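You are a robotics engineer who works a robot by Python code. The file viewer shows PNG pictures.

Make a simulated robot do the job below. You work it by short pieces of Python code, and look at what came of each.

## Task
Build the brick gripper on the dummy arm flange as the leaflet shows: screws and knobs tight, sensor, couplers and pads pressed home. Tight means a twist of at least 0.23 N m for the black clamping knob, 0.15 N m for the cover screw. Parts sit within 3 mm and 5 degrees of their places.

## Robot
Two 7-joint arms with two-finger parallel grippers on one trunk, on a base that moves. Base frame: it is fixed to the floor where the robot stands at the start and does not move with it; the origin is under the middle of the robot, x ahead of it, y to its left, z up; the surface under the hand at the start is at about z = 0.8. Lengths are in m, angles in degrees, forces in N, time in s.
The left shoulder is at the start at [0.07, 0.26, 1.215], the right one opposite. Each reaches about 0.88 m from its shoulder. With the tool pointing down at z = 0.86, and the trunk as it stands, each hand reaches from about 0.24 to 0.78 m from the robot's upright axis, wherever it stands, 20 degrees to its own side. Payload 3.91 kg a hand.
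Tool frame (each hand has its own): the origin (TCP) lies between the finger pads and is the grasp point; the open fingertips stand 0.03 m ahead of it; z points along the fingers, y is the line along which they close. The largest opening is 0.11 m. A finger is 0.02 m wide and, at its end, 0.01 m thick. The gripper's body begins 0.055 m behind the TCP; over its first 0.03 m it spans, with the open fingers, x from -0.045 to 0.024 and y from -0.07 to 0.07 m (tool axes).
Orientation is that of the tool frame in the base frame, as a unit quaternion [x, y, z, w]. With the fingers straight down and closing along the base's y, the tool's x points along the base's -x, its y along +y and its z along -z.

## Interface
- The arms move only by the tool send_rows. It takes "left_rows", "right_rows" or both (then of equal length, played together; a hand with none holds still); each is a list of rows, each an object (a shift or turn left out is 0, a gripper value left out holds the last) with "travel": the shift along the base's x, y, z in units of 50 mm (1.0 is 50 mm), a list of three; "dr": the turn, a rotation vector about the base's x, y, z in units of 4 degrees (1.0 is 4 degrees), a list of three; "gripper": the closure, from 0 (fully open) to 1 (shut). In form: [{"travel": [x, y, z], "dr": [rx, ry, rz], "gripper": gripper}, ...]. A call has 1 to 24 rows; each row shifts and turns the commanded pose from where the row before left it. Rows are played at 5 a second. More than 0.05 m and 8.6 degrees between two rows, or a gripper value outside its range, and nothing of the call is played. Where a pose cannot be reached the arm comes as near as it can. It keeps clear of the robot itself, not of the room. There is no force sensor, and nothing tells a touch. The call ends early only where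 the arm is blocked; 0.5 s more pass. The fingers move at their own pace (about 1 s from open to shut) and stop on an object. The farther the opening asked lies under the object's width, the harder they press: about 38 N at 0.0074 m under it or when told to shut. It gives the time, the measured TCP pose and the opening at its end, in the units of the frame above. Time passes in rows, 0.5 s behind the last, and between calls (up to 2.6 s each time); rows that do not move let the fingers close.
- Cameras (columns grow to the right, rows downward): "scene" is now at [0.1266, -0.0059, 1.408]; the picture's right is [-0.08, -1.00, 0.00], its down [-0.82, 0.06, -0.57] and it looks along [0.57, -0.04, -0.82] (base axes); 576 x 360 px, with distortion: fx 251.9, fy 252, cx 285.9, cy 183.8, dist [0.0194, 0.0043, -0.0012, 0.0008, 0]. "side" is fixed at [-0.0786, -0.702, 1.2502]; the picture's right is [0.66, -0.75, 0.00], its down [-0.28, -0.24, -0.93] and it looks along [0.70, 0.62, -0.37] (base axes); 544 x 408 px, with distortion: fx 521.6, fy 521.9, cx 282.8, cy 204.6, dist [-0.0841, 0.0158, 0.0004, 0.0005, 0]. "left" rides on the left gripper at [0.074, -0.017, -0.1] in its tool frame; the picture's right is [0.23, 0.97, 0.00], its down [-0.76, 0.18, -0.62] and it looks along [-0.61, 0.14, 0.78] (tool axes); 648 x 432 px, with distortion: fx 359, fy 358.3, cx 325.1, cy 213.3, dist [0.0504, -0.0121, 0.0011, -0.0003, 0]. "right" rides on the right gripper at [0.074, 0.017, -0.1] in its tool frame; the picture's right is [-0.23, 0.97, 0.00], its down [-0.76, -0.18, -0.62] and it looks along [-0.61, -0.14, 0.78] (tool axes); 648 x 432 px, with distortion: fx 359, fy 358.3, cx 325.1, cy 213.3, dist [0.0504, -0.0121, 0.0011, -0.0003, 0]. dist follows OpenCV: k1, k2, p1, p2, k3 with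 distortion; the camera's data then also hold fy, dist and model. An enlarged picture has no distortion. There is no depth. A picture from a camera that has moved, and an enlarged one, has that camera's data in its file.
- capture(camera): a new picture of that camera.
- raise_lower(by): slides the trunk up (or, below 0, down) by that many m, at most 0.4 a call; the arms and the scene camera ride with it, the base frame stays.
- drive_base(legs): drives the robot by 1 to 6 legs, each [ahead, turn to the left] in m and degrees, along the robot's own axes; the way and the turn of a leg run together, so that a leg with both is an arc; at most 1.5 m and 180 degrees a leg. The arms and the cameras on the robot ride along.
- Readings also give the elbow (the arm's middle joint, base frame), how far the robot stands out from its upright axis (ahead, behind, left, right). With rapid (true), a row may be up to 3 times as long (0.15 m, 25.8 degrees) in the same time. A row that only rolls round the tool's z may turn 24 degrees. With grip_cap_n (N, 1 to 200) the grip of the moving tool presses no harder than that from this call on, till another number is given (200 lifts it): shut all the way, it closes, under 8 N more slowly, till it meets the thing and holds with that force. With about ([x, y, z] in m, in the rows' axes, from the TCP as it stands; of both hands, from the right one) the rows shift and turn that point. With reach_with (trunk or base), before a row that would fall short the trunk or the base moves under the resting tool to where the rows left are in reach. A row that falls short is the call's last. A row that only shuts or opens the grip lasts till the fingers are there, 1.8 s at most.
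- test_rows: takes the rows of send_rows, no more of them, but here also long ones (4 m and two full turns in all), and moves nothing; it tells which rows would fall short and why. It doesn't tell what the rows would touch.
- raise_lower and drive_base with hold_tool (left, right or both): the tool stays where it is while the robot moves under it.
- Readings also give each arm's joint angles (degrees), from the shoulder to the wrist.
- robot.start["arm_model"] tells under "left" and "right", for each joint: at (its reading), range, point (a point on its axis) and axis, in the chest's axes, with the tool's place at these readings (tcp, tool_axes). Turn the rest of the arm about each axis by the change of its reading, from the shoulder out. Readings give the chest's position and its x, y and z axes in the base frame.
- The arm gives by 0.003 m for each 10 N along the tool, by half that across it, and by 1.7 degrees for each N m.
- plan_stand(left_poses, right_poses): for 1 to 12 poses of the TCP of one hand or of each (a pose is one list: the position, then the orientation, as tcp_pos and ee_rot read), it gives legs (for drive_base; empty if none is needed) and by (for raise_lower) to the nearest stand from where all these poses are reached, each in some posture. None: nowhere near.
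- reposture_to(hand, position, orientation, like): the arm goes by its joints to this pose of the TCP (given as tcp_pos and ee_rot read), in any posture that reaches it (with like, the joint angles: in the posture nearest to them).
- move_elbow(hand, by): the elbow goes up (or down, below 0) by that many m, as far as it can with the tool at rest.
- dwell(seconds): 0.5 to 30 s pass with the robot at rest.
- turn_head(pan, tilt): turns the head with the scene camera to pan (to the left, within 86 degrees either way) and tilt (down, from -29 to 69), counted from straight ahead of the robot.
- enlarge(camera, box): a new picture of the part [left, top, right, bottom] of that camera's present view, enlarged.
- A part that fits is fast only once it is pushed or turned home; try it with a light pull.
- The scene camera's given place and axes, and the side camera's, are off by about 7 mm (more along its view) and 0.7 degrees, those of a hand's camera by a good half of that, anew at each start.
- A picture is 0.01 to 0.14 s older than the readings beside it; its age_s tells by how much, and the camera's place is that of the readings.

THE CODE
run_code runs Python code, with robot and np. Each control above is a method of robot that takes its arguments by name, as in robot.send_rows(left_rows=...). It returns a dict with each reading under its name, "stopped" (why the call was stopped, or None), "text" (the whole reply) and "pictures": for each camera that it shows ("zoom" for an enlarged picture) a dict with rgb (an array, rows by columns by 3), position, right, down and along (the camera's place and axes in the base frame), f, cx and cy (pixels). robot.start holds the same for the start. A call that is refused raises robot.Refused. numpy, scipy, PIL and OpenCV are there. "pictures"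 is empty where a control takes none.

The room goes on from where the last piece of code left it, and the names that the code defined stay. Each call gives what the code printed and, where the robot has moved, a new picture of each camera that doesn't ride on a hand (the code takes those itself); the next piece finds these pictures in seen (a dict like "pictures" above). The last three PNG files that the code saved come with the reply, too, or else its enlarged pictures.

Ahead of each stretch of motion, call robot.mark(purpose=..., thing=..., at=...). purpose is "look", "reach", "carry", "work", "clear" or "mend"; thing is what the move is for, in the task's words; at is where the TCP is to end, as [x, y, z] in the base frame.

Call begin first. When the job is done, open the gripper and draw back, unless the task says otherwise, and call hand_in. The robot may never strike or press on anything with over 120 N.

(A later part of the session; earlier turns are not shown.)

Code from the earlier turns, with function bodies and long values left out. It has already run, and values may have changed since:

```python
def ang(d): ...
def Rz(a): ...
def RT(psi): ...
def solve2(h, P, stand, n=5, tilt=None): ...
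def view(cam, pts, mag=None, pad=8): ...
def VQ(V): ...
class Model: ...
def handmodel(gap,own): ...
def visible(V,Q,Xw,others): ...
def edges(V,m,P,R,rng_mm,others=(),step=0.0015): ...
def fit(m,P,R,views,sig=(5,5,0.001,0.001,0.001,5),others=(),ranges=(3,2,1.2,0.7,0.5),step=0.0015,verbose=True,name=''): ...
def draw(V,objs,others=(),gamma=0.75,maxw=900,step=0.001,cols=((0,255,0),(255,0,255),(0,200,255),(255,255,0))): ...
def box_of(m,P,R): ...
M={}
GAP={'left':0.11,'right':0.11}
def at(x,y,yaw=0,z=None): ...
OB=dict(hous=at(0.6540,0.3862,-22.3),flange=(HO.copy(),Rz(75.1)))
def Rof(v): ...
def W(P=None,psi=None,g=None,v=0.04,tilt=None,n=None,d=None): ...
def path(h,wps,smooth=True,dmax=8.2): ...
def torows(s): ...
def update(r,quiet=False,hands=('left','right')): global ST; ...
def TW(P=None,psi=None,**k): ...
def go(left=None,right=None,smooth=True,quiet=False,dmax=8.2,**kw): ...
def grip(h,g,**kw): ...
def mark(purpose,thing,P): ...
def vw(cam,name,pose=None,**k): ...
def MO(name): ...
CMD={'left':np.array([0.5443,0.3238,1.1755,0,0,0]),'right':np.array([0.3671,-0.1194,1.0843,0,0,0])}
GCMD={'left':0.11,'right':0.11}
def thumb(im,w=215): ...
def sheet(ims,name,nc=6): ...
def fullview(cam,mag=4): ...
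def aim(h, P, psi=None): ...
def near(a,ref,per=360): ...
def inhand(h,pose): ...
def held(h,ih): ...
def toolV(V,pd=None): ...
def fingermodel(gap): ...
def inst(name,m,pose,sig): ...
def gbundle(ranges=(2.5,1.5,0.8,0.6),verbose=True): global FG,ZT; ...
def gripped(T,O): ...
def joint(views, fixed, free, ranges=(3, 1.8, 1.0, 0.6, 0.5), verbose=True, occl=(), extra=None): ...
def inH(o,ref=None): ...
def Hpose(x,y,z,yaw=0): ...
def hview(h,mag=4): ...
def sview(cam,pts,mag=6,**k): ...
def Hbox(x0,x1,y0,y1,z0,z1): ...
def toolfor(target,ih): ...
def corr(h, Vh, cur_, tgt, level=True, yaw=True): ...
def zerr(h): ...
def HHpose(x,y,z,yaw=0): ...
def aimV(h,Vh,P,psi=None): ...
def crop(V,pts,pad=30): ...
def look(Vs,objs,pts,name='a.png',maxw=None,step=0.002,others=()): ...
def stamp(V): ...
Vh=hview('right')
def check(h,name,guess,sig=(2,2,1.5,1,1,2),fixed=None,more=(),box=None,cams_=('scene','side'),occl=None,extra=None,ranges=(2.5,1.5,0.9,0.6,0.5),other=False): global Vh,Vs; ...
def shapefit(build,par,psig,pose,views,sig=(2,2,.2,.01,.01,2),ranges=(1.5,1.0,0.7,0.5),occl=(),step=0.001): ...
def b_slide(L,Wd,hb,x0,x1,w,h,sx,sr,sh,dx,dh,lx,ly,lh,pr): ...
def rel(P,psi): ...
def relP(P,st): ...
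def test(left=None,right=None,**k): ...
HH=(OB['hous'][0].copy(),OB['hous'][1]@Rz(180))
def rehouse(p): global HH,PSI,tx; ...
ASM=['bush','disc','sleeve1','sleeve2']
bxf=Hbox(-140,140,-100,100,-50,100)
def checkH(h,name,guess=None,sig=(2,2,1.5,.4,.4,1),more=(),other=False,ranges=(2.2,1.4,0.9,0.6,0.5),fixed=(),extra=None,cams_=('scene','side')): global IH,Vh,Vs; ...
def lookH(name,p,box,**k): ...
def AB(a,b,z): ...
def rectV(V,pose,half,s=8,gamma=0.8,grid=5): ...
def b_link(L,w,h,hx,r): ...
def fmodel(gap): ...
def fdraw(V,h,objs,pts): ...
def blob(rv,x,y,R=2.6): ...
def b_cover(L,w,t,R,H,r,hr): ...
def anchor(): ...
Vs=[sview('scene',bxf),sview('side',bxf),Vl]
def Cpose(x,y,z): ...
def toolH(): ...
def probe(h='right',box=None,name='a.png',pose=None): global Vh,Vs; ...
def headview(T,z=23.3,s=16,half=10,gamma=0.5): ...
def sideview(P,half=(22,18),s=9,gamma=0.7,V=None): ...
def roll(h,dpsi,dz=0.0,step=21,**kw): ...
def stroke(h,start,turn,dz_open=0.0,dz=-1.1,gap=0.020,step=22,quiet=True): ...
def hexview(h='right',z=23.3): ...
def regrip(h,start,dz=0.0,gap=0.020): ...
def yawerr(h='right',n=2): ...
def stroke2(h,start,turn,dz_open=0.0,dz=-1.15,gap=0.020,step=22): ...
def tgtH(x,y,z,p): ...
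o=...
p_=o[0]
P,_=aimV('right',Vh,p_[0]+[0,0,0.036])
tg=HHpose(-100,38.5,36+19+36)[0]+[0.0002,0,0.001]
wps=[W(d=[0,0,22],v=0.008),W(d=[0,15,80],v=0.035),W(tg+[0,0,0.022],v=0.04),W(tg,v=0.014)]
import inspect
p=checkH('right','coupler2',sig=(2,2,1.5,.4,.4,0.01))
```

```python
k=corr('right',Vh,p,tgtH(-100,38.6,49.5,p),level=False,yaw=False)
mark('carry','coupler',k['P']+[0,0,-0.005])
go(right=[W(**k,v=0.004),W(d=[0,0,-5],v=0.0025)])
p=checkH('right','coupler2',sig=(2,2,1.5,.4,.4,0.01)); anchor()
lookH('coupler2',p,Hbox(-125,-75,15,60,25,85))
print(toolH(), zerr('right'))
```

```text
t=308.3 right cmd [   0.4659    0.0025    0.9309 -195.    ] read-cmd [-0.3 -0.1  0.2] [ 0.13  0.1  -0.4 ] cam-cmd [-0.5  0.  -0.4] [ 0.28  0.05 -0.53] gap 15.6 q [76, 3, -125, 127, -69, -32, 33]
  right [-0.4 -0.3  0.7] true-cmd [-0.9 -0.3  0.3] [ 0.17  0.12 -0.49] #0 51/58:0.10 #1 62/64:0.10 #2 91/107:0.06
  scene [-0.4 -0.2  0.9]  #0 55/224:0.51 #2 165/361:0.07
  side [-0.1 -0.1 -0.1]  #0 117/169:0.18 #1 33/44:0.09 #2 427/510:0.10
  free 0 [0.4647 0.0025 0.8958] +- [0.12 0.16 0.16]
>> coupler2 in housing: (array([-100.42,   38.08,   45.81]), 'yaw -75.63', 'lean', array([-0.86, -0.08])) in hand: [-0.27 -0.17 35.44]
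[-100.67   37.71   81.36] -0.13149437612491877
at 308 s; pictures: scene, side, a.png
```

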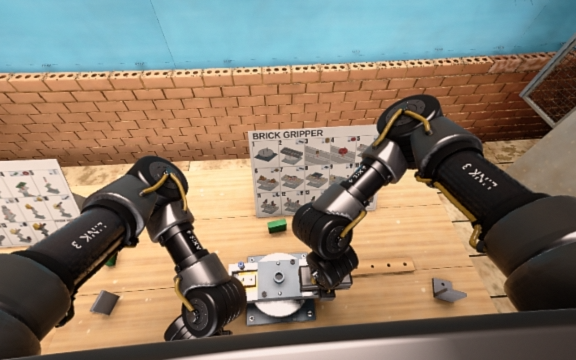

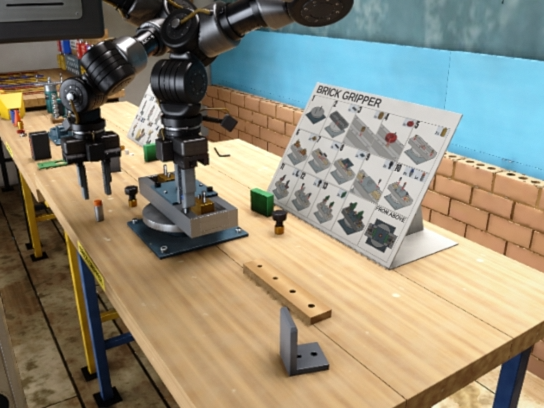

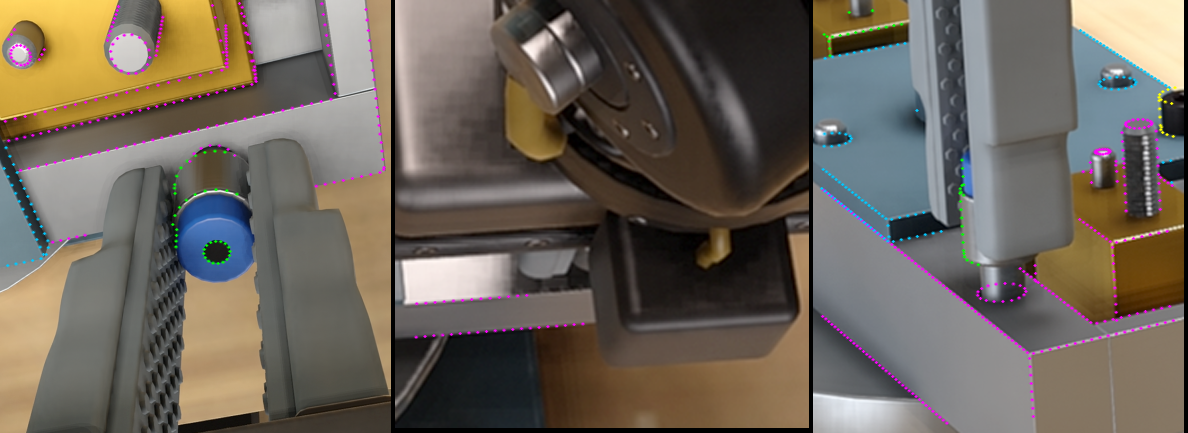

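```python
mark('work','coupler',CMD['right'][:3]+[0,0,-0.0095])
go(right=[W(d=[0,0.0,-17.0],v=0.0025)])
p=checkH('right','coupler2',sig=(2,2,2.5,.4,.4,0.01)); anchor()
lookH('coupler2',p,Hbox(-125,-75,15,60,25,85))
print(toolH(), zerr('right'))
```

```text
t=310.3 right cmd [   0.4659    0.0025    0.9139 -195.    ] read-cmd [-0.4  0.3  7.8] [ 0.01  0.11 -0.4 ] cam-cmd [-2.2  0.1  6.2] [ 0.11  0.03 -0.28] gap 15.7 q [74, 4, -125, 125, -68, -33, 31]
  right [ 1.1 -0.2  1.2] true-cmd [-1.1 -0.1  7.3] [ 0.15  0.2  -0.34] #0 51/57:0.07 #1 40/41:0.07 #2 79/92:0.02
  scene [-0.2 -0.3  0.8]  #0 62/218:0.51 #2 153/336:0.07
  side [-0.2 -0.   0. ]  #0 114/169:0.12 #1 29/32:0.07 #2 437/481:0.10
  free 0 [0.4641 0.0029 0.8854] +- [0.15 0.19 0.17]
>> coupler2 in housing: (array([-99.96,  39.02,  35.48]), 'yaw -75.49', 'lean', array([-0.74, -0.08])) in hand: [-0.68 -0.27 35.9 ]
[-100.3   38.2   71.4] 6.951909547885993
at 310 s; pictures: scene, side, a.png
```

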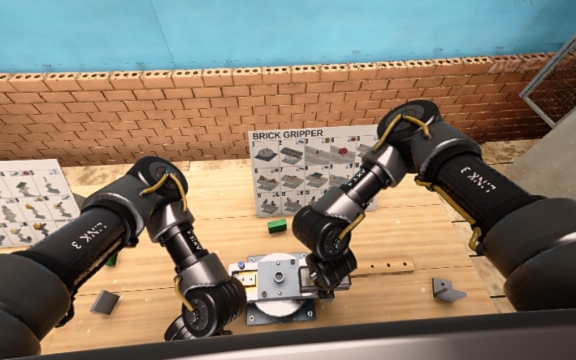

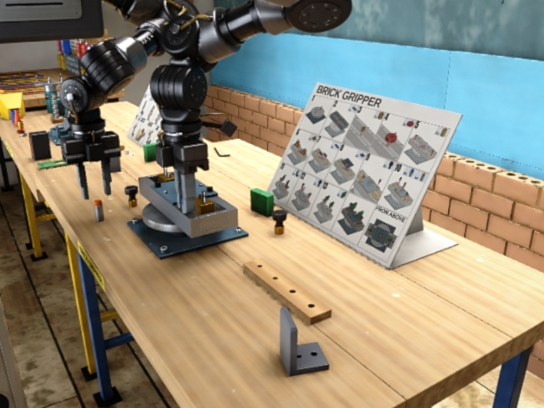

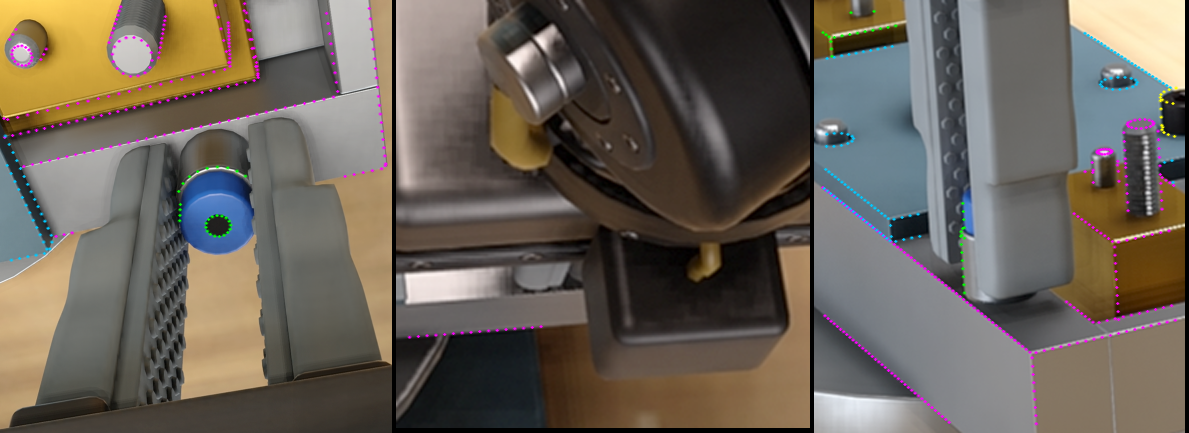

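```python
go(right=[W(d=[0,0,9.3],v=0.004)])
p=checkH('right','coupler2',sig=(2,2,2.5,.4,.4,0.01)); anchor()
lookH('coupler2',p,Hbox(-125,-75,15,60,25,85))
print(toolH(), zerr('right'))
print(M['sensor'].keys() if isinstance(M['sensor'],dict) else type(M['sensor']))
```

```text
t=311.3 right cmd [   0.4659    0.0025    0.9232 -195.    ] read-cmd [-0.4  0.3 -1.5] [ 0.01  0.11 -0.4 ] cam-cmd [-2.2  0.1 -3.2] [ 0.17  0.06 -0.35] gap 15.6 q [74, 4, -125, 126, -68, -33, 31]
  right [ 1.3 -0.3  1.9] true-cmd [-0.9 -0.2 -1.3] [ 0.14  0.12 -0.35] #0 49/56:0.09 #1 47/47:0.07 #2 84/92:0.04
  scene [-0.3 -0.3  0.7]  #0 55/218:0.56 #2 153/340:0.07
  side [-0.2  0.   0. ]  #0 112/169:0.11 #1 31/34:0.08 #2 421/481:0.11
  free 0 [0.4641 0.0029 0.8856] +- [0.12 0.16 0.18]
>> coupler2 in housing: (array([-99.81,  38.93,  35.67]), 'yaw -75.49', 'lean', array([-0.72,  0.04])) in hand: [-0.93 -0.35 36.37]
[-100.24   37.91   72.09] -2.3612840602009744
<class 'Model'>
at 311 s; pictures: scene, side, a.png
```

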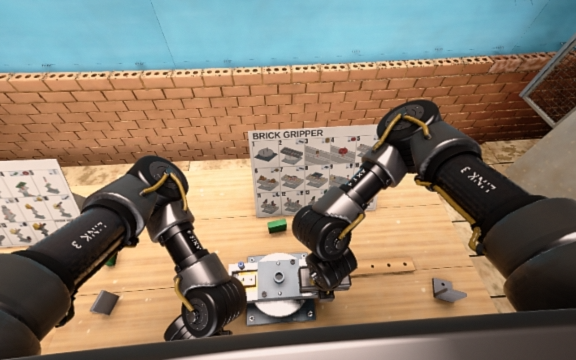

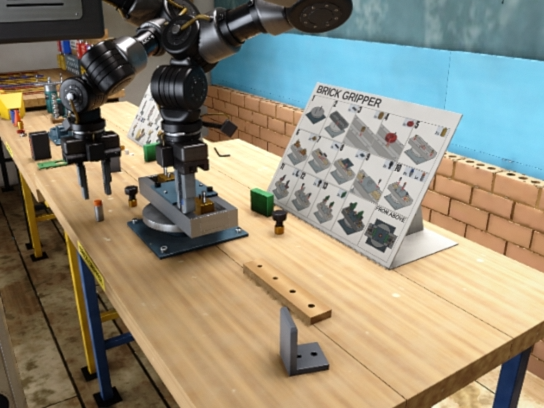

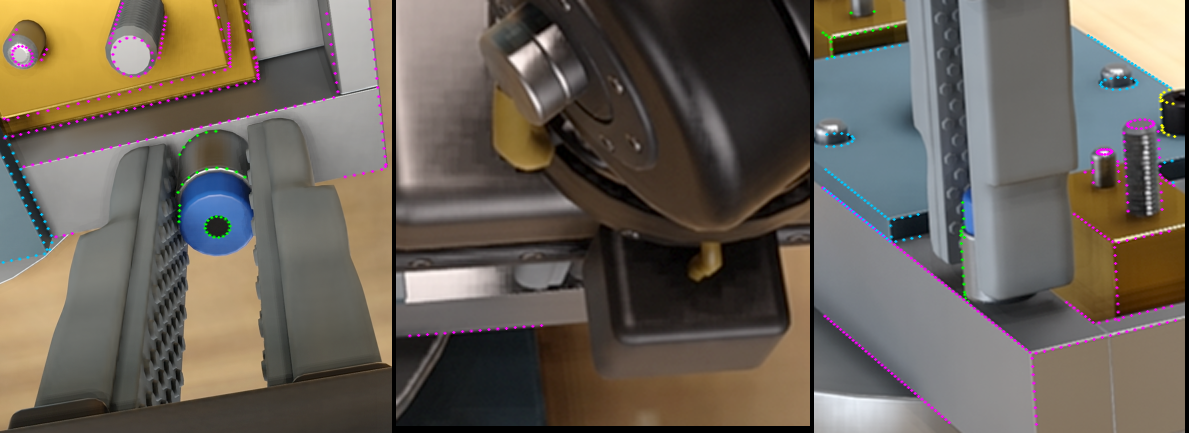

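```python
OB['coupler2']=(HHpose(-100,38.5,36.2)[0],np.eye(3)); ASM.append('coupler2')
bs=box_of(M['sensor'],*OB['sensor'])
o=check('left','sensor',OB['sensor'],sig=(2,2,.2,.01,.01,.01),fixed=[MO('hous'),MO('flange')],box=np.vstack([bs,bxf]),occl=[MO(n) for n in ASM])
look(Vs,[(M['sensor'],o[0])],bs+0)
print(o[0][0], toolV(Vh)[0]-CMD['left'][:3])
j=OB['jaw1']; Pj=j[0]+j[1]@[0.0045,0,0]
print(Pj)
test(right=[TW(d=[0,0,60]),TW(P=[Pj[0],Pj[1],0.975],psi=-123.7),TW(P=[Pj[0],Pj[1],0.915]),TW(P=[Pj[0],Pj[1],0.865])])
```

```text
left [-0.5 -1.  -1.2] true-cmd [-0.4 -1.5  0.4] [ 0.37 -0.11  0.02] #0 96/98:0.08 #2 191/204:0.09
  scene [-0.2 -0.2  0.5]  #0 151/340:0.06 #1 52/218:0.54
  side [-0.1 -0.1  0. ]  #0 440/482:0.10 #1 116/169:0.15 #2 129/208:0.14
  free 0 [0.4349 0.272  0.8002] +- [0.12 0.16 0.12]
  in housing: (array([152.7 , 136.25, -49.74]), 'yaw -75.13', 'lean', array([0., 0.]))
  in hand: [ 0.45 -0.53 86.36]
[0.4349 0.272  0.8002] [-0.0004 -0.0015  0.0004]
[ 0.3477 -0.3431  0.8001]
right hand would fall short: row 2 (row 2: joint 3, 4 at its end (1 is at the shoulder); short by 0.224 m and 44.0 degrees; another posture of the arm reaches the last pose; with reach_with the robot looks for a place from which the rows are in reach)
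at 311 s; pictures: scene, side, a.png
```

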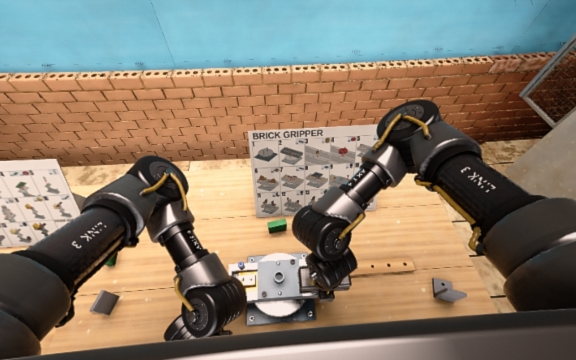

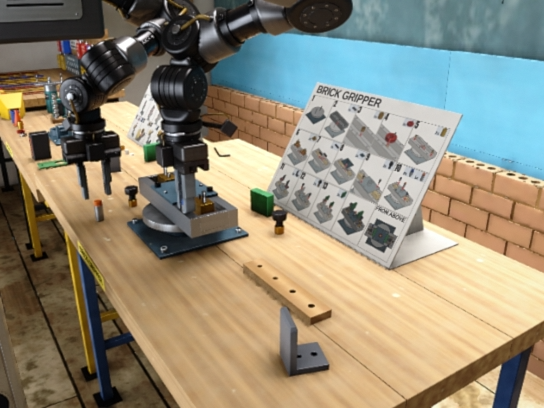

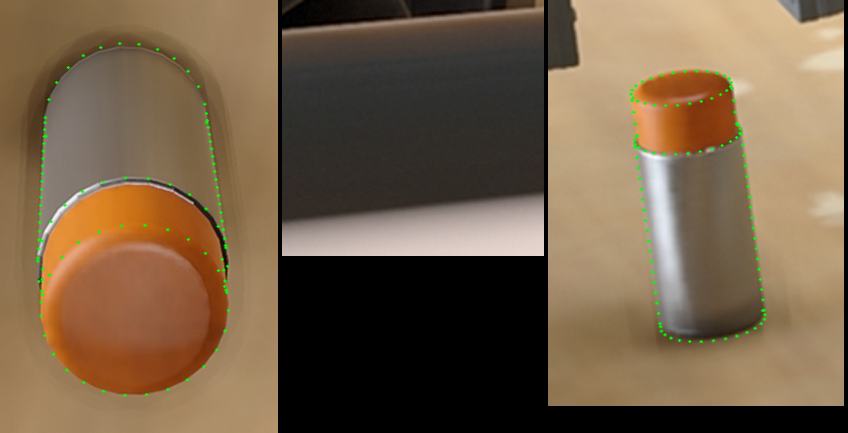

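```python
OB['sensor']=o[0]; VhL=Vh
for a in (0.50,0.53,0.56):
    print(a)
    test(right=[TW(d=[0,0,48]),TW(P=AB(a-0.01,0.04,0.97),psi=-180),TW(P=AB(a,-0.07,0.96),psi=-160),TW(P=AB(a-0.04,-0.19,0.945),psi=-135),TW(P=[Pj[0],Pj[1],0.925],psi=-123.7),TW(P=[Pj[0],Pj[1],0.865])])
print(robot.test_rows(right_rows=[{'travel':[0,0,0.5]}])['text'])
```

```text
0.5
every row is in reach
0.53
every row is in reach
0.56
every row is in reach
every row is in reach
at 311 s; pictures: scene, side
```

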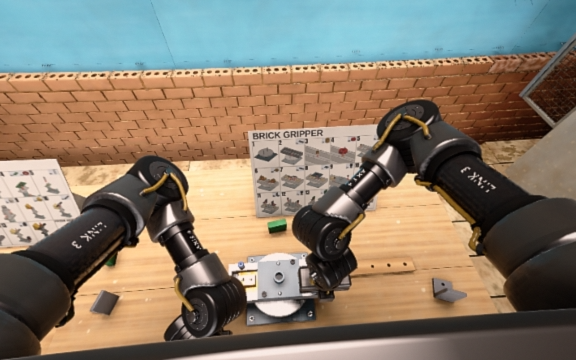

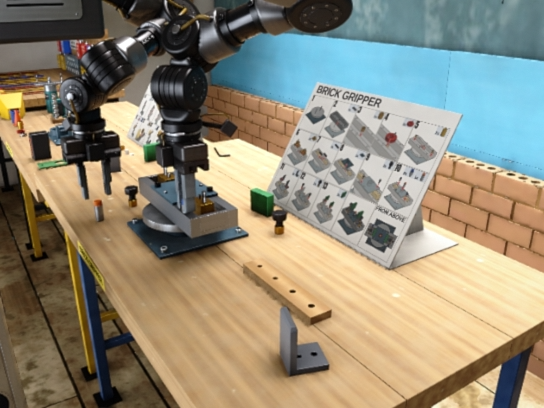

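```python
mark('clear','coupler',CMD['right'][:3]+[0,0,0.046])
go(right=[W(d=[0,0,-1.4],n=1),W(g=0.027,n=1)],smooth=False,quiet=True)
a=0.51
mark('reach','jaw',[Pj[0],Pj[1],0.92])
go(right=[W(d=[0,0,48],v=0.02),W(P=AB(a-0.01,0.04,0.97),psi=-180,g=0.036),W(P=AB(a,-0.07,0.96),psi=-160),W(P=AB(a-0.04,-0.19,0.945),psi=-135),W(P=[Pj[0],Pj[1],0.92],psi=-123.7,v=0.03)])
Pc,_=aimV('left',VhL,OB['sensor'][0]+[0,0,0.053])
mark('reach','sensor',Pc)
go(left=[W(P=Pc,v=0.012)])
grip('left',0.0)
o=check('left','sensor',OB['sensor'],sig=(2,2,.5,.5,.5,.01),fixed=[MO('hous'),MO('flange')],box=np.vstack([bs,bxf]),occl=[MO(n) for n in ASM])
look(Vs,[(M['sensor'],o[0])],bs+0)
T=toolV(Vh); IH=(T[1].T@(o[0][0]-T[0]),T[1].T@o[0][1]); print(IH)
```

```text
t=316.5 right cmd [   0.3477   -0.3431    0.92   -123.7   ] read-cmd [ 1.6 -2.6 -1. ] [ 0.26  0.01 -0.2 ] cam-cmd [-0.9 -3.4 -1.2] [ 0.28  0.07 -0.22] gap 36.6 q [73, 80, -125, 123, -44, -28, -129]
t=317.8 left cmd [   0.4353    0.2734    0.8527 -105.    ] read-cmd [ 1.4 -1.  -2.2] [ 0.32 -0.04  0.05] cam-cmd [ 2.  -0.2 -0.8] [ 0.24 -0.22  0.06] gap 36.0 q [58, 4, -136, 125, -69, -53, 124]
t=318.6 left cmd [   0.4353    0.2734    0.8527 -105.    ] read-cmd [ 1.4 -1.1 -2.3] [ 0.32 -0.04  0.05] cam-cmd [ 2.  -0.4 -1. ] [ 0.23 -0.22  0.07] gap 16.7 q [58, 4, -136, 125, -69, -52, 124]
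  left [-2.1 -0.9 -0.1] true-cmd [-0.2 -1.3 -1.1] [ 0.32 -0.1   0.02] #0 26/26:0.01 #2 103/117:0.06
  scene [-0.2 -0.3  0.7]  #0 335/567:0.08 #1 58/240:0.52
  side [-0.1 -0.  -0. ]  #0 465/501:0.10 #1 109/153:0.15 #2 107/147:0.13
  free 0 [0.4349 0.2714 0.8002] +- [0.14 0.19 0.14]
  in housing: (array([152.19, 136.09, -49.68]), 'yaw -75.13', 'lean', array([0.56, 0.16]))
  in hand: [-1.06 -0.03 51.43]
(array([-0.0011, -0.    ,  0.0514]), array([[ 0.2585,  0.9659,  0.0156],
       [ 0.966 , -0.2585, -0.0026],
       [ 0.0016,  0.0157, -0.9999]]))
at 319 s; pictures: scene, side, a.png
```

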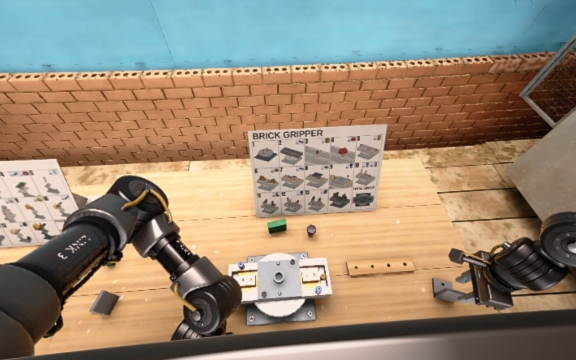

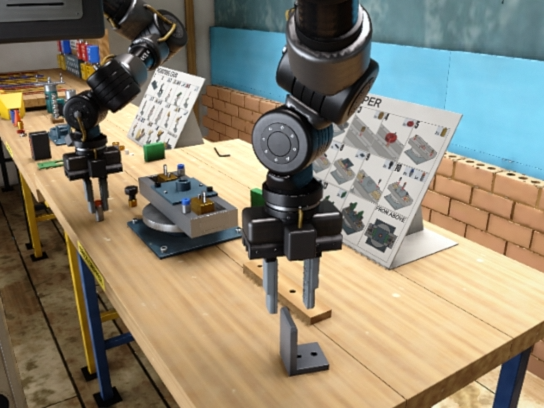

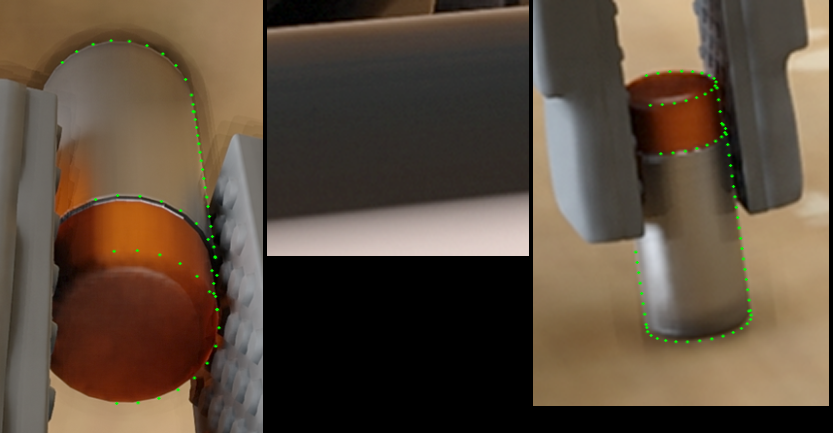

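```python
Pt=HHpose(0,0,66.8+51.4)[0]+[0.0003,0.001,0]
wp=[W(d=[0,0,60],v=0.03),W(P=HHpose(115,105,112)[0]),W(P=HHpose(40,36,127)[0]),W(P=Pt,v=0.02)]
test(left=[TW(d=[0,0,60]),TW(P=HHpose(115,105,112)[0]),TW(P=HHpose(40,36,127)[0]),TW(P=Pt),TW(d=[0,0,-32])])
mark('carry','sensor',Pt)
go(left=wp)
p=checkH('left','sensor',sig=(2,2,1.5,.7,.7,0.01),more=['cover']); anchor()
lookH('sensor',p,Hbox(-25,25,-25,25,40,115))
print(toolH())
```

```text
every row is in reach
t=321.3 left cmd [   0.5277    0.0904    0.9681 -105.    ] read-cmd [ 0.3  0.1 -2.1] [ 0.39 -0.13  0.05] cam-cmd [ 1.  -1.6 -1.2] [ 0.35 -0.12  0.05] gap 16.7 q [83, -10, -118, 114, -68, -17, 122]
  left [-1.6  0.5 -0.2] true-cmd [-0.6 -1.1 -1.4] [ 0.38 -0.14 -0.01] #0 123/146:0.14 #1 97/122:0.04 #2 53/57:0.07 #3 157/165:0.06
  scene [-0.  -0.1  0.1]  #0 44/151:0.59 #2 324/470:0.12 #3 98/160:0.16
  side [-0.2 -0.2  0.1]  #0 100/154:0.16 #1 81/142:0.18 #2 444/490:0.09 #3 235/285:0.10
  free 0 [0.5268 0.0887 0.9154] +- [0.11 0.14 0.14]
   cover (array([ 0.21,  0.29, 36.28]), 'yaw 0.01', 'lean', array([-0.02, -0.09]))
>> sensor in housing: (array([-1.01,  0.5 , 65.39]), 'yaw -75.11', 'lean', array([ 0.18, -0.16])) in hand: [-1.01 -0.12 51.35]
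[ -0.36   0.4  116.83]
at 321 s; pictures: scene, side, a.png
```

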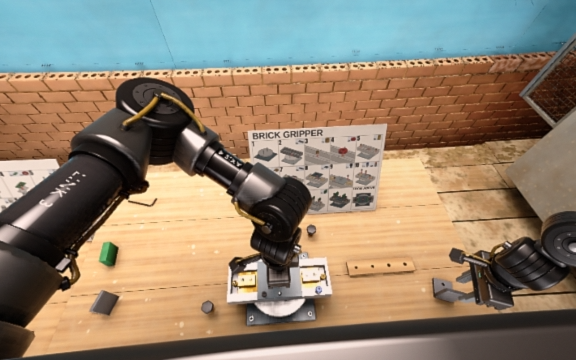

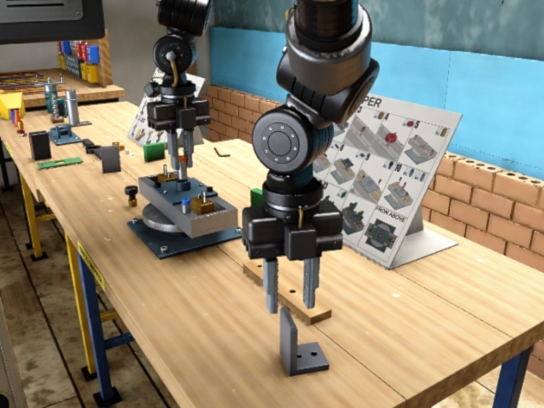

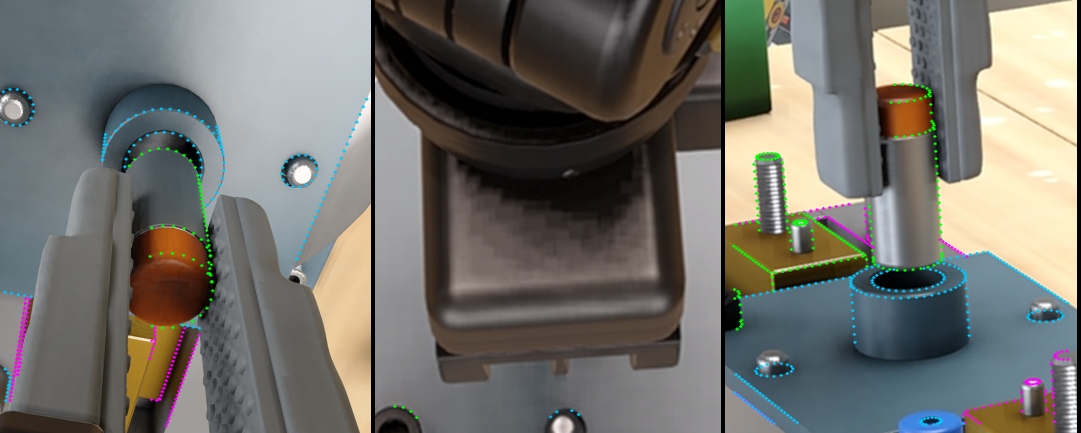

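```python
k=corr('left',Vh,p,tgtH(0.15,0.2,61.0,p),level=False,yaw=False)
mark('carry','sensor',k['P']+[0,0,-0.005])
go(left=[W(**k,v=0.003),W(d=[0,0,-5],v=0.0025)])
p=checkH('left','sensor',sig=(2,2,1.5,.7,.7,0.01),more=['cover']); anchor()
lookH('sensor',p,Hbox(-25,25,-25,25,40,115))
print(toolH())
```

```text
t=322.6 left cmd [   0.5283    0.0915    0.9586 -105.    ] read-cmd [-0.3 -0.2  0.4] [ 0.23 -0.11  0.05] cam-cmd [ 1.2 -0.4  1.2] [ 0.18 -0.09  0.06] gap 16.7 q [82, -10, -118, 113, -68, -17, 121]
  left [-1.8 -0.7 -0.8] true-cmd [-0.6 -1.1  0.4] [ 0.31 -0.11 -0.01] #0 130/141:0.10 #1 73/96:0.06 #2 40/42:0.07 #3 143/161:0.06
  scene [-0.1 -0.2  0.2]  #0 39/147:0.60 #2 329/462:0.11 #3 108/158:0.14
  side [-0.2 -0.2  0.1]  #0 100/153:0.17 #1 78/110:0.13 #2 440/487:0.09 #3 229/277:0.12
  free 0 [0.5274 0.09   0.9079] +- [0.11 0.22 0.13]
   cover (array([-0.18,  0.29, 36.31]), 'yaw 0.00', 'lean', array([-0.02, -0.09]))
>> sensor in housing: (array([ 0.39,  0.31, 57.93]), 'yaw -75.02', 'lean', array([-0.  , -0.25])) in hand: [-0.69 -0.24 51.15]
[  0.79   0.09 109.15]
at 323 s; pictures: scene, side, a.png
```

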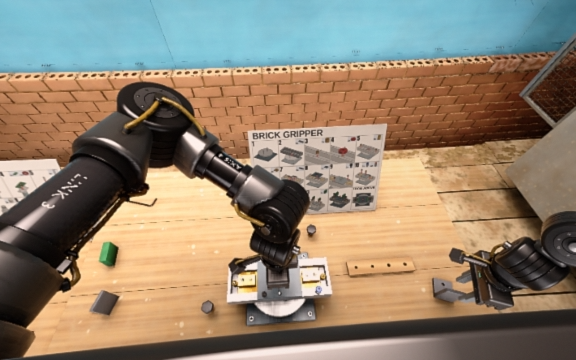

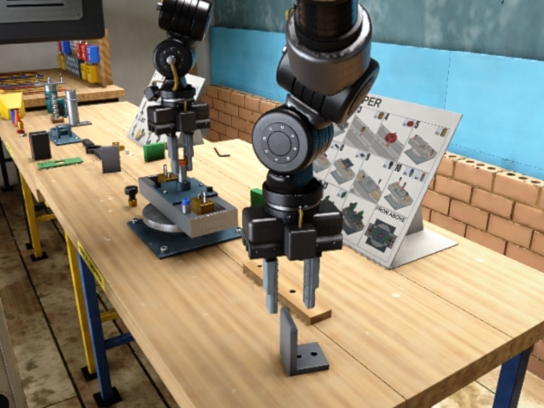

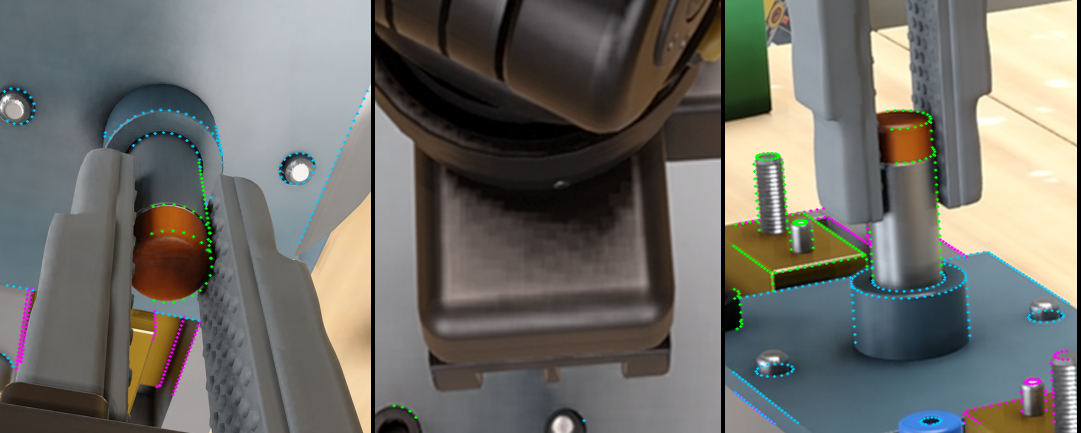

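```python
mark('work','sensor',CMD['left'][:3]+[0,0,-0.016])
go(left=[W(d=[0,0,-20],v=0.003)])
p=checkH('left','sensor',sig=(2,2,2.5,.7,.7,0.01),more=['cover']); anchor()
lookH('sensor',p,Hbox(-25,25,-25,25,40,115))
print(toolH())
```

```text
t=324.5 left cmd [   0.5283    0.0915    0.9386 -105.    ] read-cmd [ 1.  -0.9  5.9] [ 0.14 -0.18  0.05] cam-cmd [ 1.6 -0.6  6.2] [ 0.23 -0.11  0.05] gap 16.7 q [80, -10, -120, 111, -67, -19, 119]
  left [-2.2 -0.8 -0.7] true-cmd [-0.6 -1.4  5.4] [ 0.32 -0.08 -0.06] #0 118/139:0.10 #1 59/79:0.07 #2 25/26:0.08 #3 130/149:0.07
  scene [-0.1 -0.1  0.3]  #0 38/140:0.64 #2 346/459:0.12 #3 101/151:0.11
  side [-0.1 -0.   0. ]  #0 96/147:0.13 #1 28/81:0.48 #2 422/462:0.08 #3 214/263:0.15
  free 0 [0.5274 0.0891 0.8919] +- [0.19 0.42 0.15]
   cover (array([-0.22,  0.19, 36.28]), 'yaw -0.08', 'lean', array([-0.03, -0.09]))
>> sensor in housing: (array([-0.7 ,  0.05, 41.98]), 'yaw -74.98', 'lean', array([ 0.02, -0.44])) in hand: [-1.31 -0.03 52.11]
[ 0.31  0.01 94.14]
at 325 s; pictures: scene, side, a.png
```

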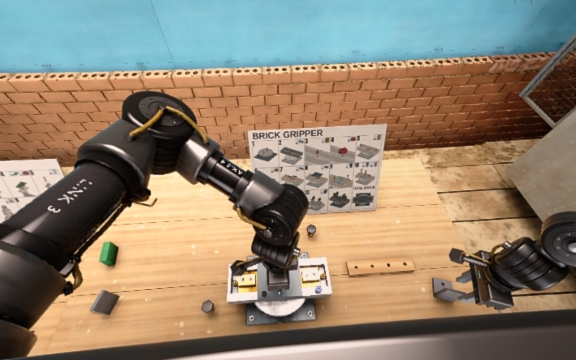

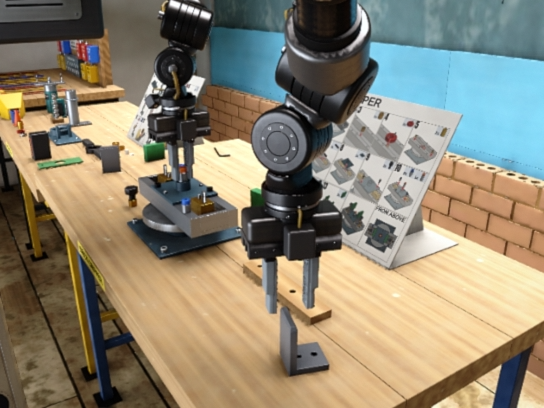

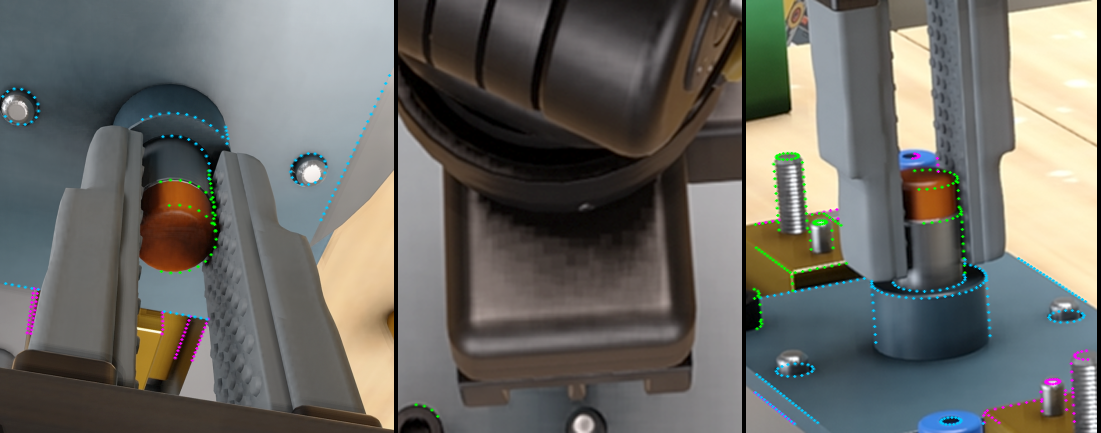

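```python
go(left=[W(d=[0,0,-2.6],n=2)],smooth=False)
p=checkH('left','sensor',sig=(2,2,2.5,.7,.7,0.01),more=['cover']); anchor()
lookH('sensor',p,Hbox(-25,25,-25,25,40,115))
print(toolH())
```

```text
t=325.1 left cmd [   0.5283    0.0915    0.936  -105.    ] read-cmd [ 1.  -0.9  8.5] [ 0.14 -0.18 -0.11] cam-cmd [ 1.5 -0.6  8.7] [ 0.23 -0.17  0.03] gap 16.7 q [80, -10, -120, 111, -67, -19, 119]
  left [-2.  -0.4 -0.7] true-cmd [-0.5 -1.   8. ] [ 0.26 -0.12 -0.11] #0 119/139:0.13 #1 62/78:0.06 #2 27/28:0.10 #3 130/150:0.08
  scene [0.  0.1 0.3]  #0 36/138:0.50 #2 333/459:0.11 #3 103/151:0.15
  side [-0.2 -0.1  0. ]  #0 98/147:0.13 #1 38/78:0.17 #2 415/463:0.08 #3 215/252:0.11
  free 0 [0.5276 0.0886 0.8903] +- [0.19 0.39 0.15]
   cover (array([-0.04,  0.16, 36.22]), 'yaw -0.11', 'lean', array([-0.03, -0.09]))
>> sensor in housing: (array([-1.22, -0.38, 40.34]), 'yaw -74.88', 'lean', array([-0.03, -0.34])) in hand: [-2.09  0.33 53.7 ]
[ 0.62 -0.01 94.11]
at 325 s; pictures: scene, side, a.png
```

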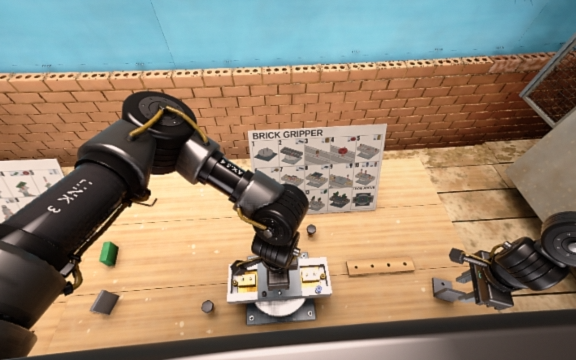

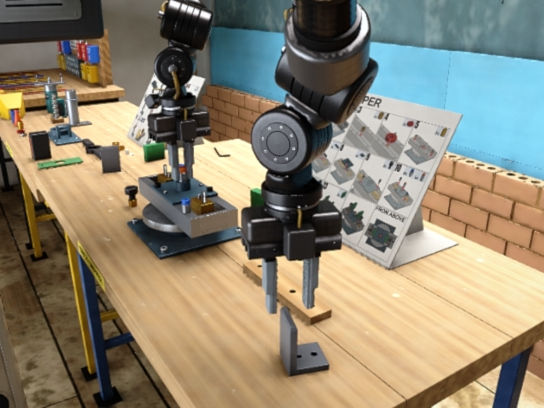

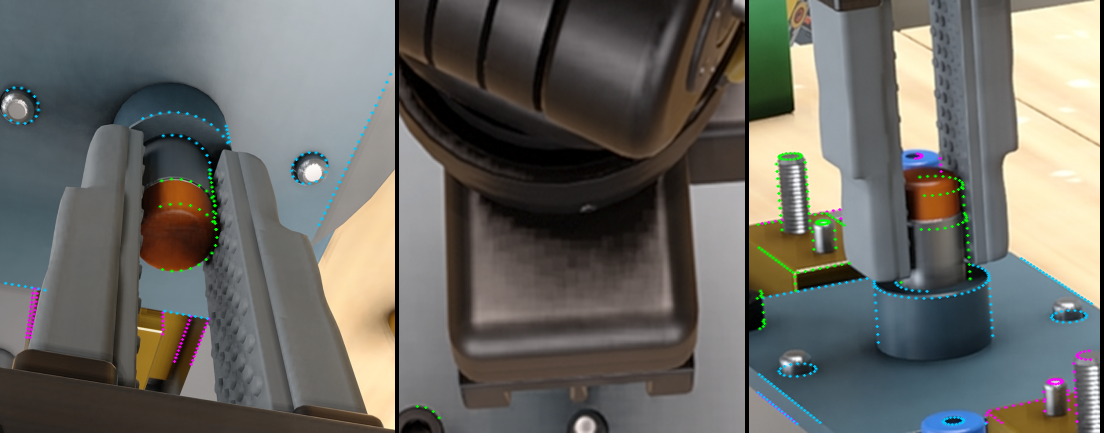

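```python
go(left=[W(d=[0,0,9.9],v=0.004)])
ps=(HHpose(0,0,42.6)[0],np.eye(3))
p=checkH('left','sensor',guess=ps,sig=(.3,.3,2.5,.1,.1,0.01),more=['cover']); anchor()
lookH('sensor',p,Hbox(-25,25,-25,25,40,115))
print(toolH())
```

```text
t=326.2 left cmd [   0.5283    0.0915    0.9459 -105.    ] read-cmd [ 1.1 -0.9 -1.4] [ 0.23 -0.11 -0.11] cam-cmd [ 1.6 -0.6 -1.2] [ 0.25 -0.05  0.02] gap 16.7 q [80, -9, -120, 111, -67, -19, 119]
  left [-2.2 -0.8 -0.7] true-cmd [-0.6 -1.4 -1.9] [ 0.33 -0.06 -0.11] #0 116/138:0.10 #1 61/78:0.11 #2 27/27:0.08 #3 133/150:0.06
  scene [-0.  -0.1  0.2]  #0 40/138:0.59 #2 335/458:0.09 #3 101/151:0.11
  side [-0.2 -0.2  0.1]  #0 101/155:0.16 #1 41/77:0.29 #2 414/466:0.09 #3 221/262:0.12
  free 0 [0.5275 0.0897 0.8926] +- [0.1  0.14 0.12]
   cover (array([-0.19,  0.2 , 36.29]), 'yaw -0.06', 'lean', array([-0.04, -0.09]))
>> sensor in housing: (array([-0.09,  0.06, 42.65]), 'yaw -75.13', 'lean', array([-0.01, -0.01])) in hand: [-0.69 -0.07 51.4 ]
[ 0.3  -0.04 94.14]
at 326 s; pictures: scene, side, a.png
```

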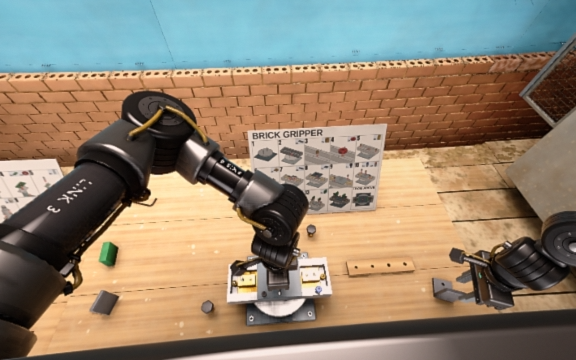

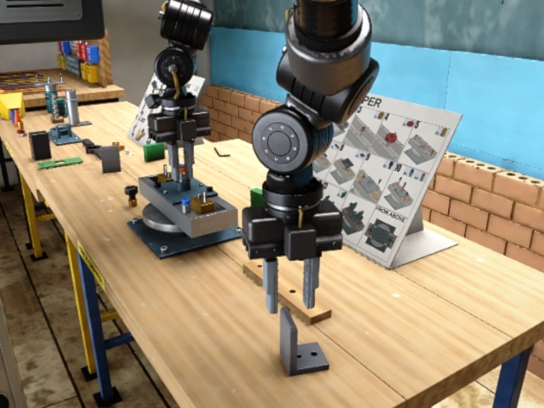

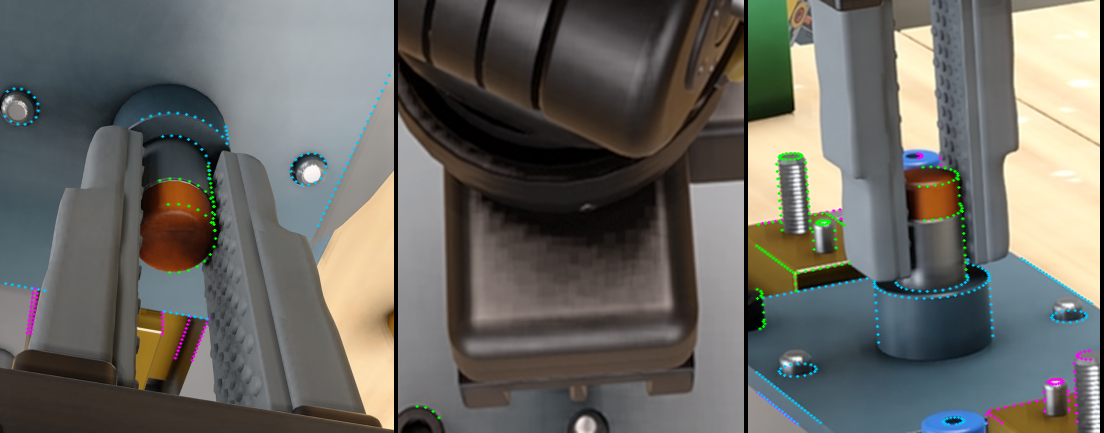

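```python
OB['sensor']=(HHpose(0,0,42.65)[0],np.eye(3)); ASM.append('sensor')
bj=box_of(M['jaw'],*OB['jaw1'])
o=check('right','jaw',OB['jaw1'],sig=(3,3,.2,.01,.01,3),fixed=[MO('hous'),MO('flange')],box=np.vstack([bj,bxf]),occl=[MO(n) for n in ASM])
look(Vs,[(M['jaw'],o[0])],bj+0)
print(o[0][0],ang(o[0][1][:,0]), toolV(Vh)[0]-CMD['right'][:3])
j=OB['jaw2']; Pj2=j[0]+j[1]@[0.0045,0,0]
test(left=[TW(d=[0,0,40]),TW(P=[0.57,0.25,0.985],psi=-140),TW(P=[0.62,0.45,0.955],psi=-195),TW(P=[Pj2[0],Pj2[1],0.92],psi=-208.4),TW(P=[Pj2[0],Pj2[1],0.865])])
```

```text
right [-0.3  1.  -1.2] true-cmd [-0.4 -2.8 -0.3] [ 0.36  0.03 -0.31] #2 565/733:0.12
  scene [-0.1 -0.3  0. ]  #0 343/458:0.12 #1 39/138:0.59 #2 300/495:0.17
  side [ 0.1  0.1 -0.1]  #0 429/466:0.10 #1 104/155:0.14 #2 454/673:0.21
  free 0 [ 0.3438 -0.3404  0.8001] +- [0.22 0.23 0.17]
  in housing: (array([-462.94,   67.25,  -49.84]), 'yaw -108.56', 'lean', array([-0.,  0.]))
  in hand: [  1.9   -5.54 119.63]
[ 0.3438 -0.3404  0.8001] -33.42983491851042 [-0.0004 -0.0028 -0.0003]
every row is in reach
at 326 s; pictures: scene, side, a.png
```

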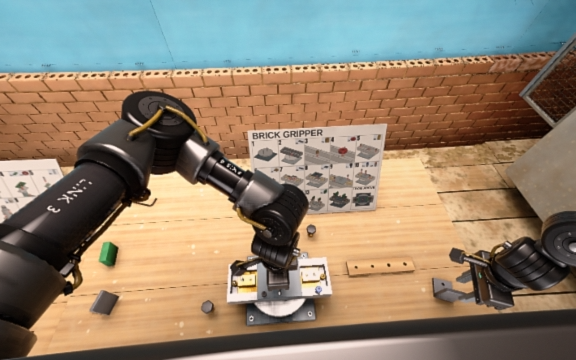

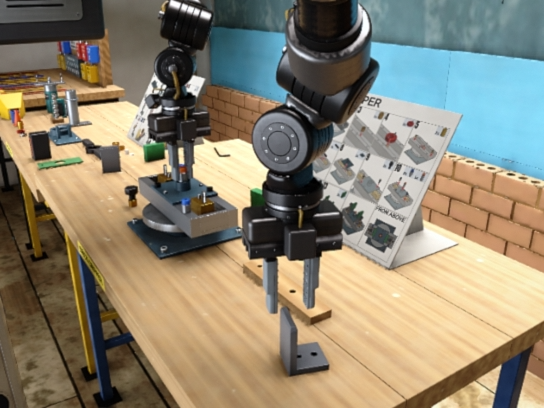

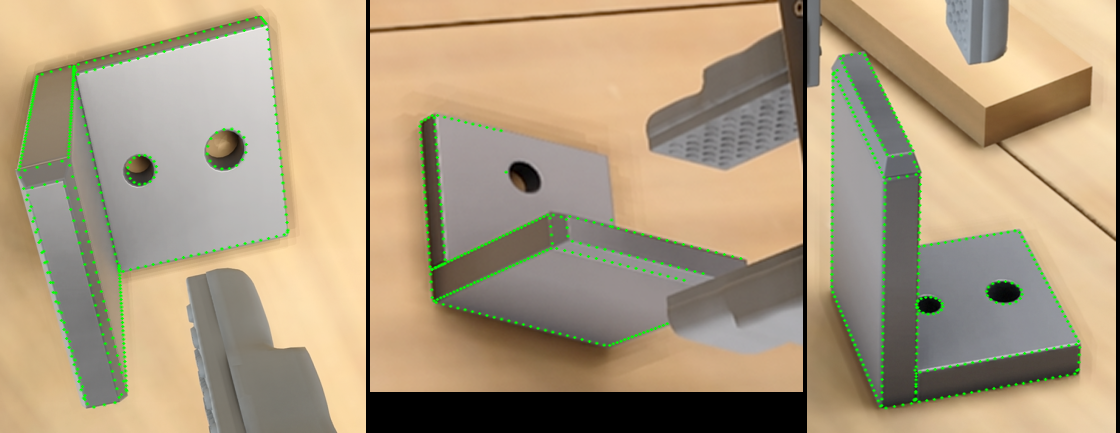

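```python
OB['jaw1']=o[0]; VhR=Vh
mark('clear','sensor',CMD['left'][:3]+[0,0,0.04])
go(left=[W(d=[0,0,-1.9],n=1),W(g=0.034,n=1)],smooth=False,quiet=True)
mark('reach','jaw',[Pj2[0],Pj2[1],0.92])
go(left=[W(d=[0,0,42],v=0.02),W(P=[0.57,0.25,0.985],psi=-140),W(P=[0.62,0.45,0.955],psi=-195),W(P=[Pj2[0],Pj2[1],0.92],psi=-208.4,v=0.03)])
j=OB['jaw1']
Pc,ps_=aimV('right',VhR,j[0]+j[1]@[0.0045,0,0.062],psi=ang(j[1][:,0])-90)
print(Pc,ps_)
mark('reach','jaw',Pc)
go(right=[W(P=Pc,psi=ps_,v=0.018,g=0.024)])
grip('right',0.0)
o=check('right','jaw',OB['jaw1'],sig=(2,2,.5,.7,.7,2),fixed=[MO('hous'),MO('flange')],box=np.vstack([bj,bxf]),occl=[MO(n) for n in ASM])
look(Vs,[(M['jaw'],o[0])],bj+0)
T=toolV(Vh); IH=(T[1].T@(o[0][0]-T[0]),T[1].T@o[0][1]); print(IH)
```

```text
t=331.5 left cmd [   0.6352    0.5483    0.92   -208.4   ] read-cmd [-0.4  1.1 -1.7] [ 0.11 -0.03 -0.09] cam-cmd [-0.5  1.9 -2.1] [ 0.09 -0.03  0.03] gap 33.5 q [76, 75, -123, 118, -48, -23, -69]
[ 0.3479 -0.3401  0.8624] -123.11625707244319
t=333.0 right cmd [   0.3479   -0.3401    0.8624 -123.1163] read-cmd [-0.1 -0.7 -1.9] [-0.16  0.3  -0.42] cam-cmd [-0.6 -0.2 -1.4] [-0.12  0.35 -0.37] gap 24.3 q [63, 74, -125, 115, -34, -29, -133]
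t=333.8 right cmd [   0.3479   -0.3401    0.8624 -123.1163] read-cmd [ 2.6 -1.  -0.8] [-0.11  0.2  -0.32] cam-cmd [-1.5 -0.3 -0.4] [-0.25  0.17 -0.44] gap 9.4 q [62, 74, -124, 115, -34, -29, -133]
  right [ 0.7 -1.  -1. ] true-cmd [-0.8 -1.3 -1.4] [-0.14  0.25 -0.36] #2 393/516:0.16
  scene [-0.2 -0.3  0.3]  #0 412/567:0.13 #1 64/240:0.51 #2 49/52:0.04
  side [-0.   0.2 -0.1]  #0 444/486:0.09 #1 99/147:0.15 #2 398/537:0.12
  free 0 [ 0.3427 -0.34    0.8001] +- [0.24 0.24 0.25]
  in housing: (array([-462.84,   68.33,  -49.75]), 'yaw -108.55', 'lean', array([0.01, 0.24]))
  in hand: [-1.02 -4.27 60.89]
(array([-0.001 , -0.0043,  0.0609]), array([[ 0.001 ,  1.    , -0.0056],
       [ 1.    , -0.001 , -0.0063],
       [-0.0063, -0.0056, -1.    ]]))
at 334 s; pictures: scene, side, a.png
```

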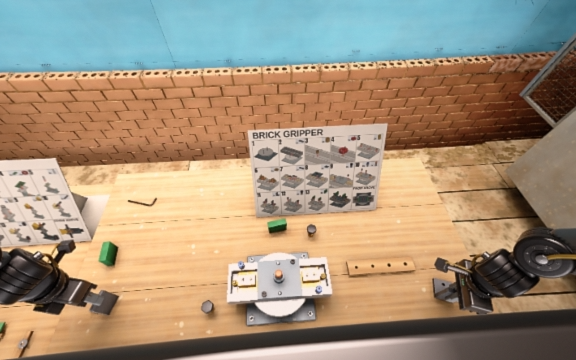

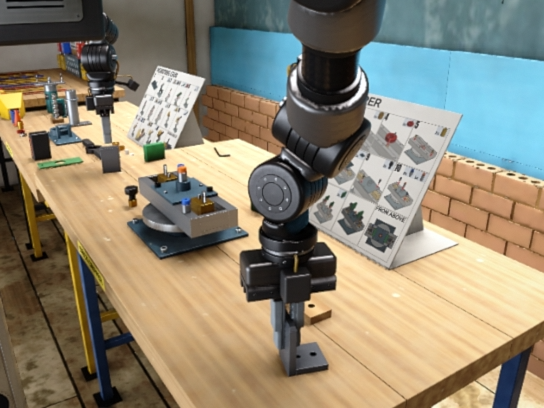

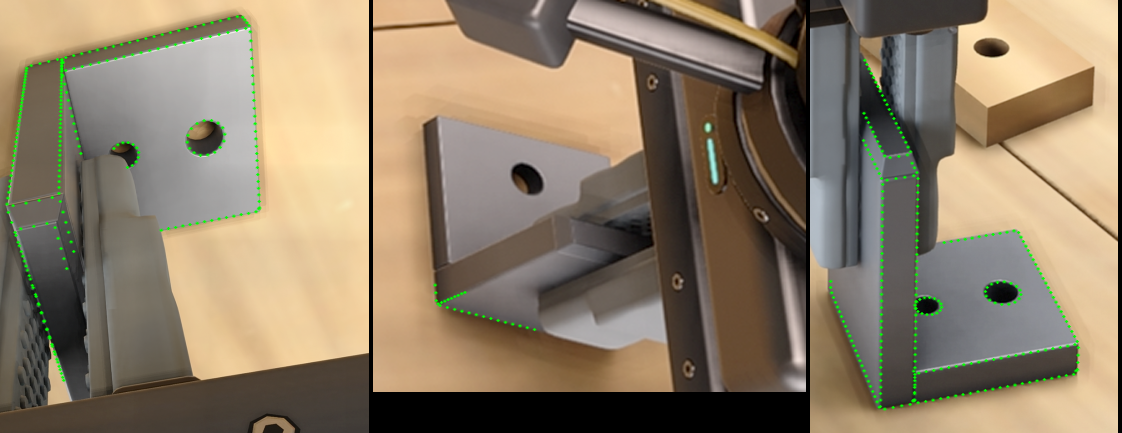

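```python
def jawT(sl,z):
    s=OB[sl]; yaw=ang(s[1][:,0])+180
    P=s[0]+Rz(yaw)@np.array([0.020-0.04085,0,0]); P[2]=HH[0][2]+z/1e3
    return (P,Rz(yaw))
tg=jawT('slide2',74.5); print(inH(tg,HH))
tf=toolfor(tg,IH); print(tf)
Pt=tg[0]-Rof(np.r_[0,0,0,-195.2,0,0])@IH[0]+[0.0008,0,0]; print(Pt)
wps=[dict(d=[0,0,40],v=0.025),dict(P=AB(0.475,-0.19,0.94),psi=-135),dict(P=AB(0.52,-0.07,0.975),psi=-162),dict(P=AB(0.505,0.05,0.992),psi=-187),dict(P=Pt+[0,0,0.003],psi=-195,v=0.03),dict(P=Pt,v=0.01)]
test(right=[TW(**{k:v for k,v in w.items() if k!='v'}) for w in wps]+[TW(d=[0,0,-30])])
```

```text
(array([-55.17,   0.37,  74.5 ]), 'yaw 179.79', 'lean', array([0., 0.]))
(array([0.5132, 0.0317, 0.9852]), np.float64(164.8637108967514))
[0.5137 0.0322 0.9853]
every row is in reach
at 334 s; pictures: scene, side
```

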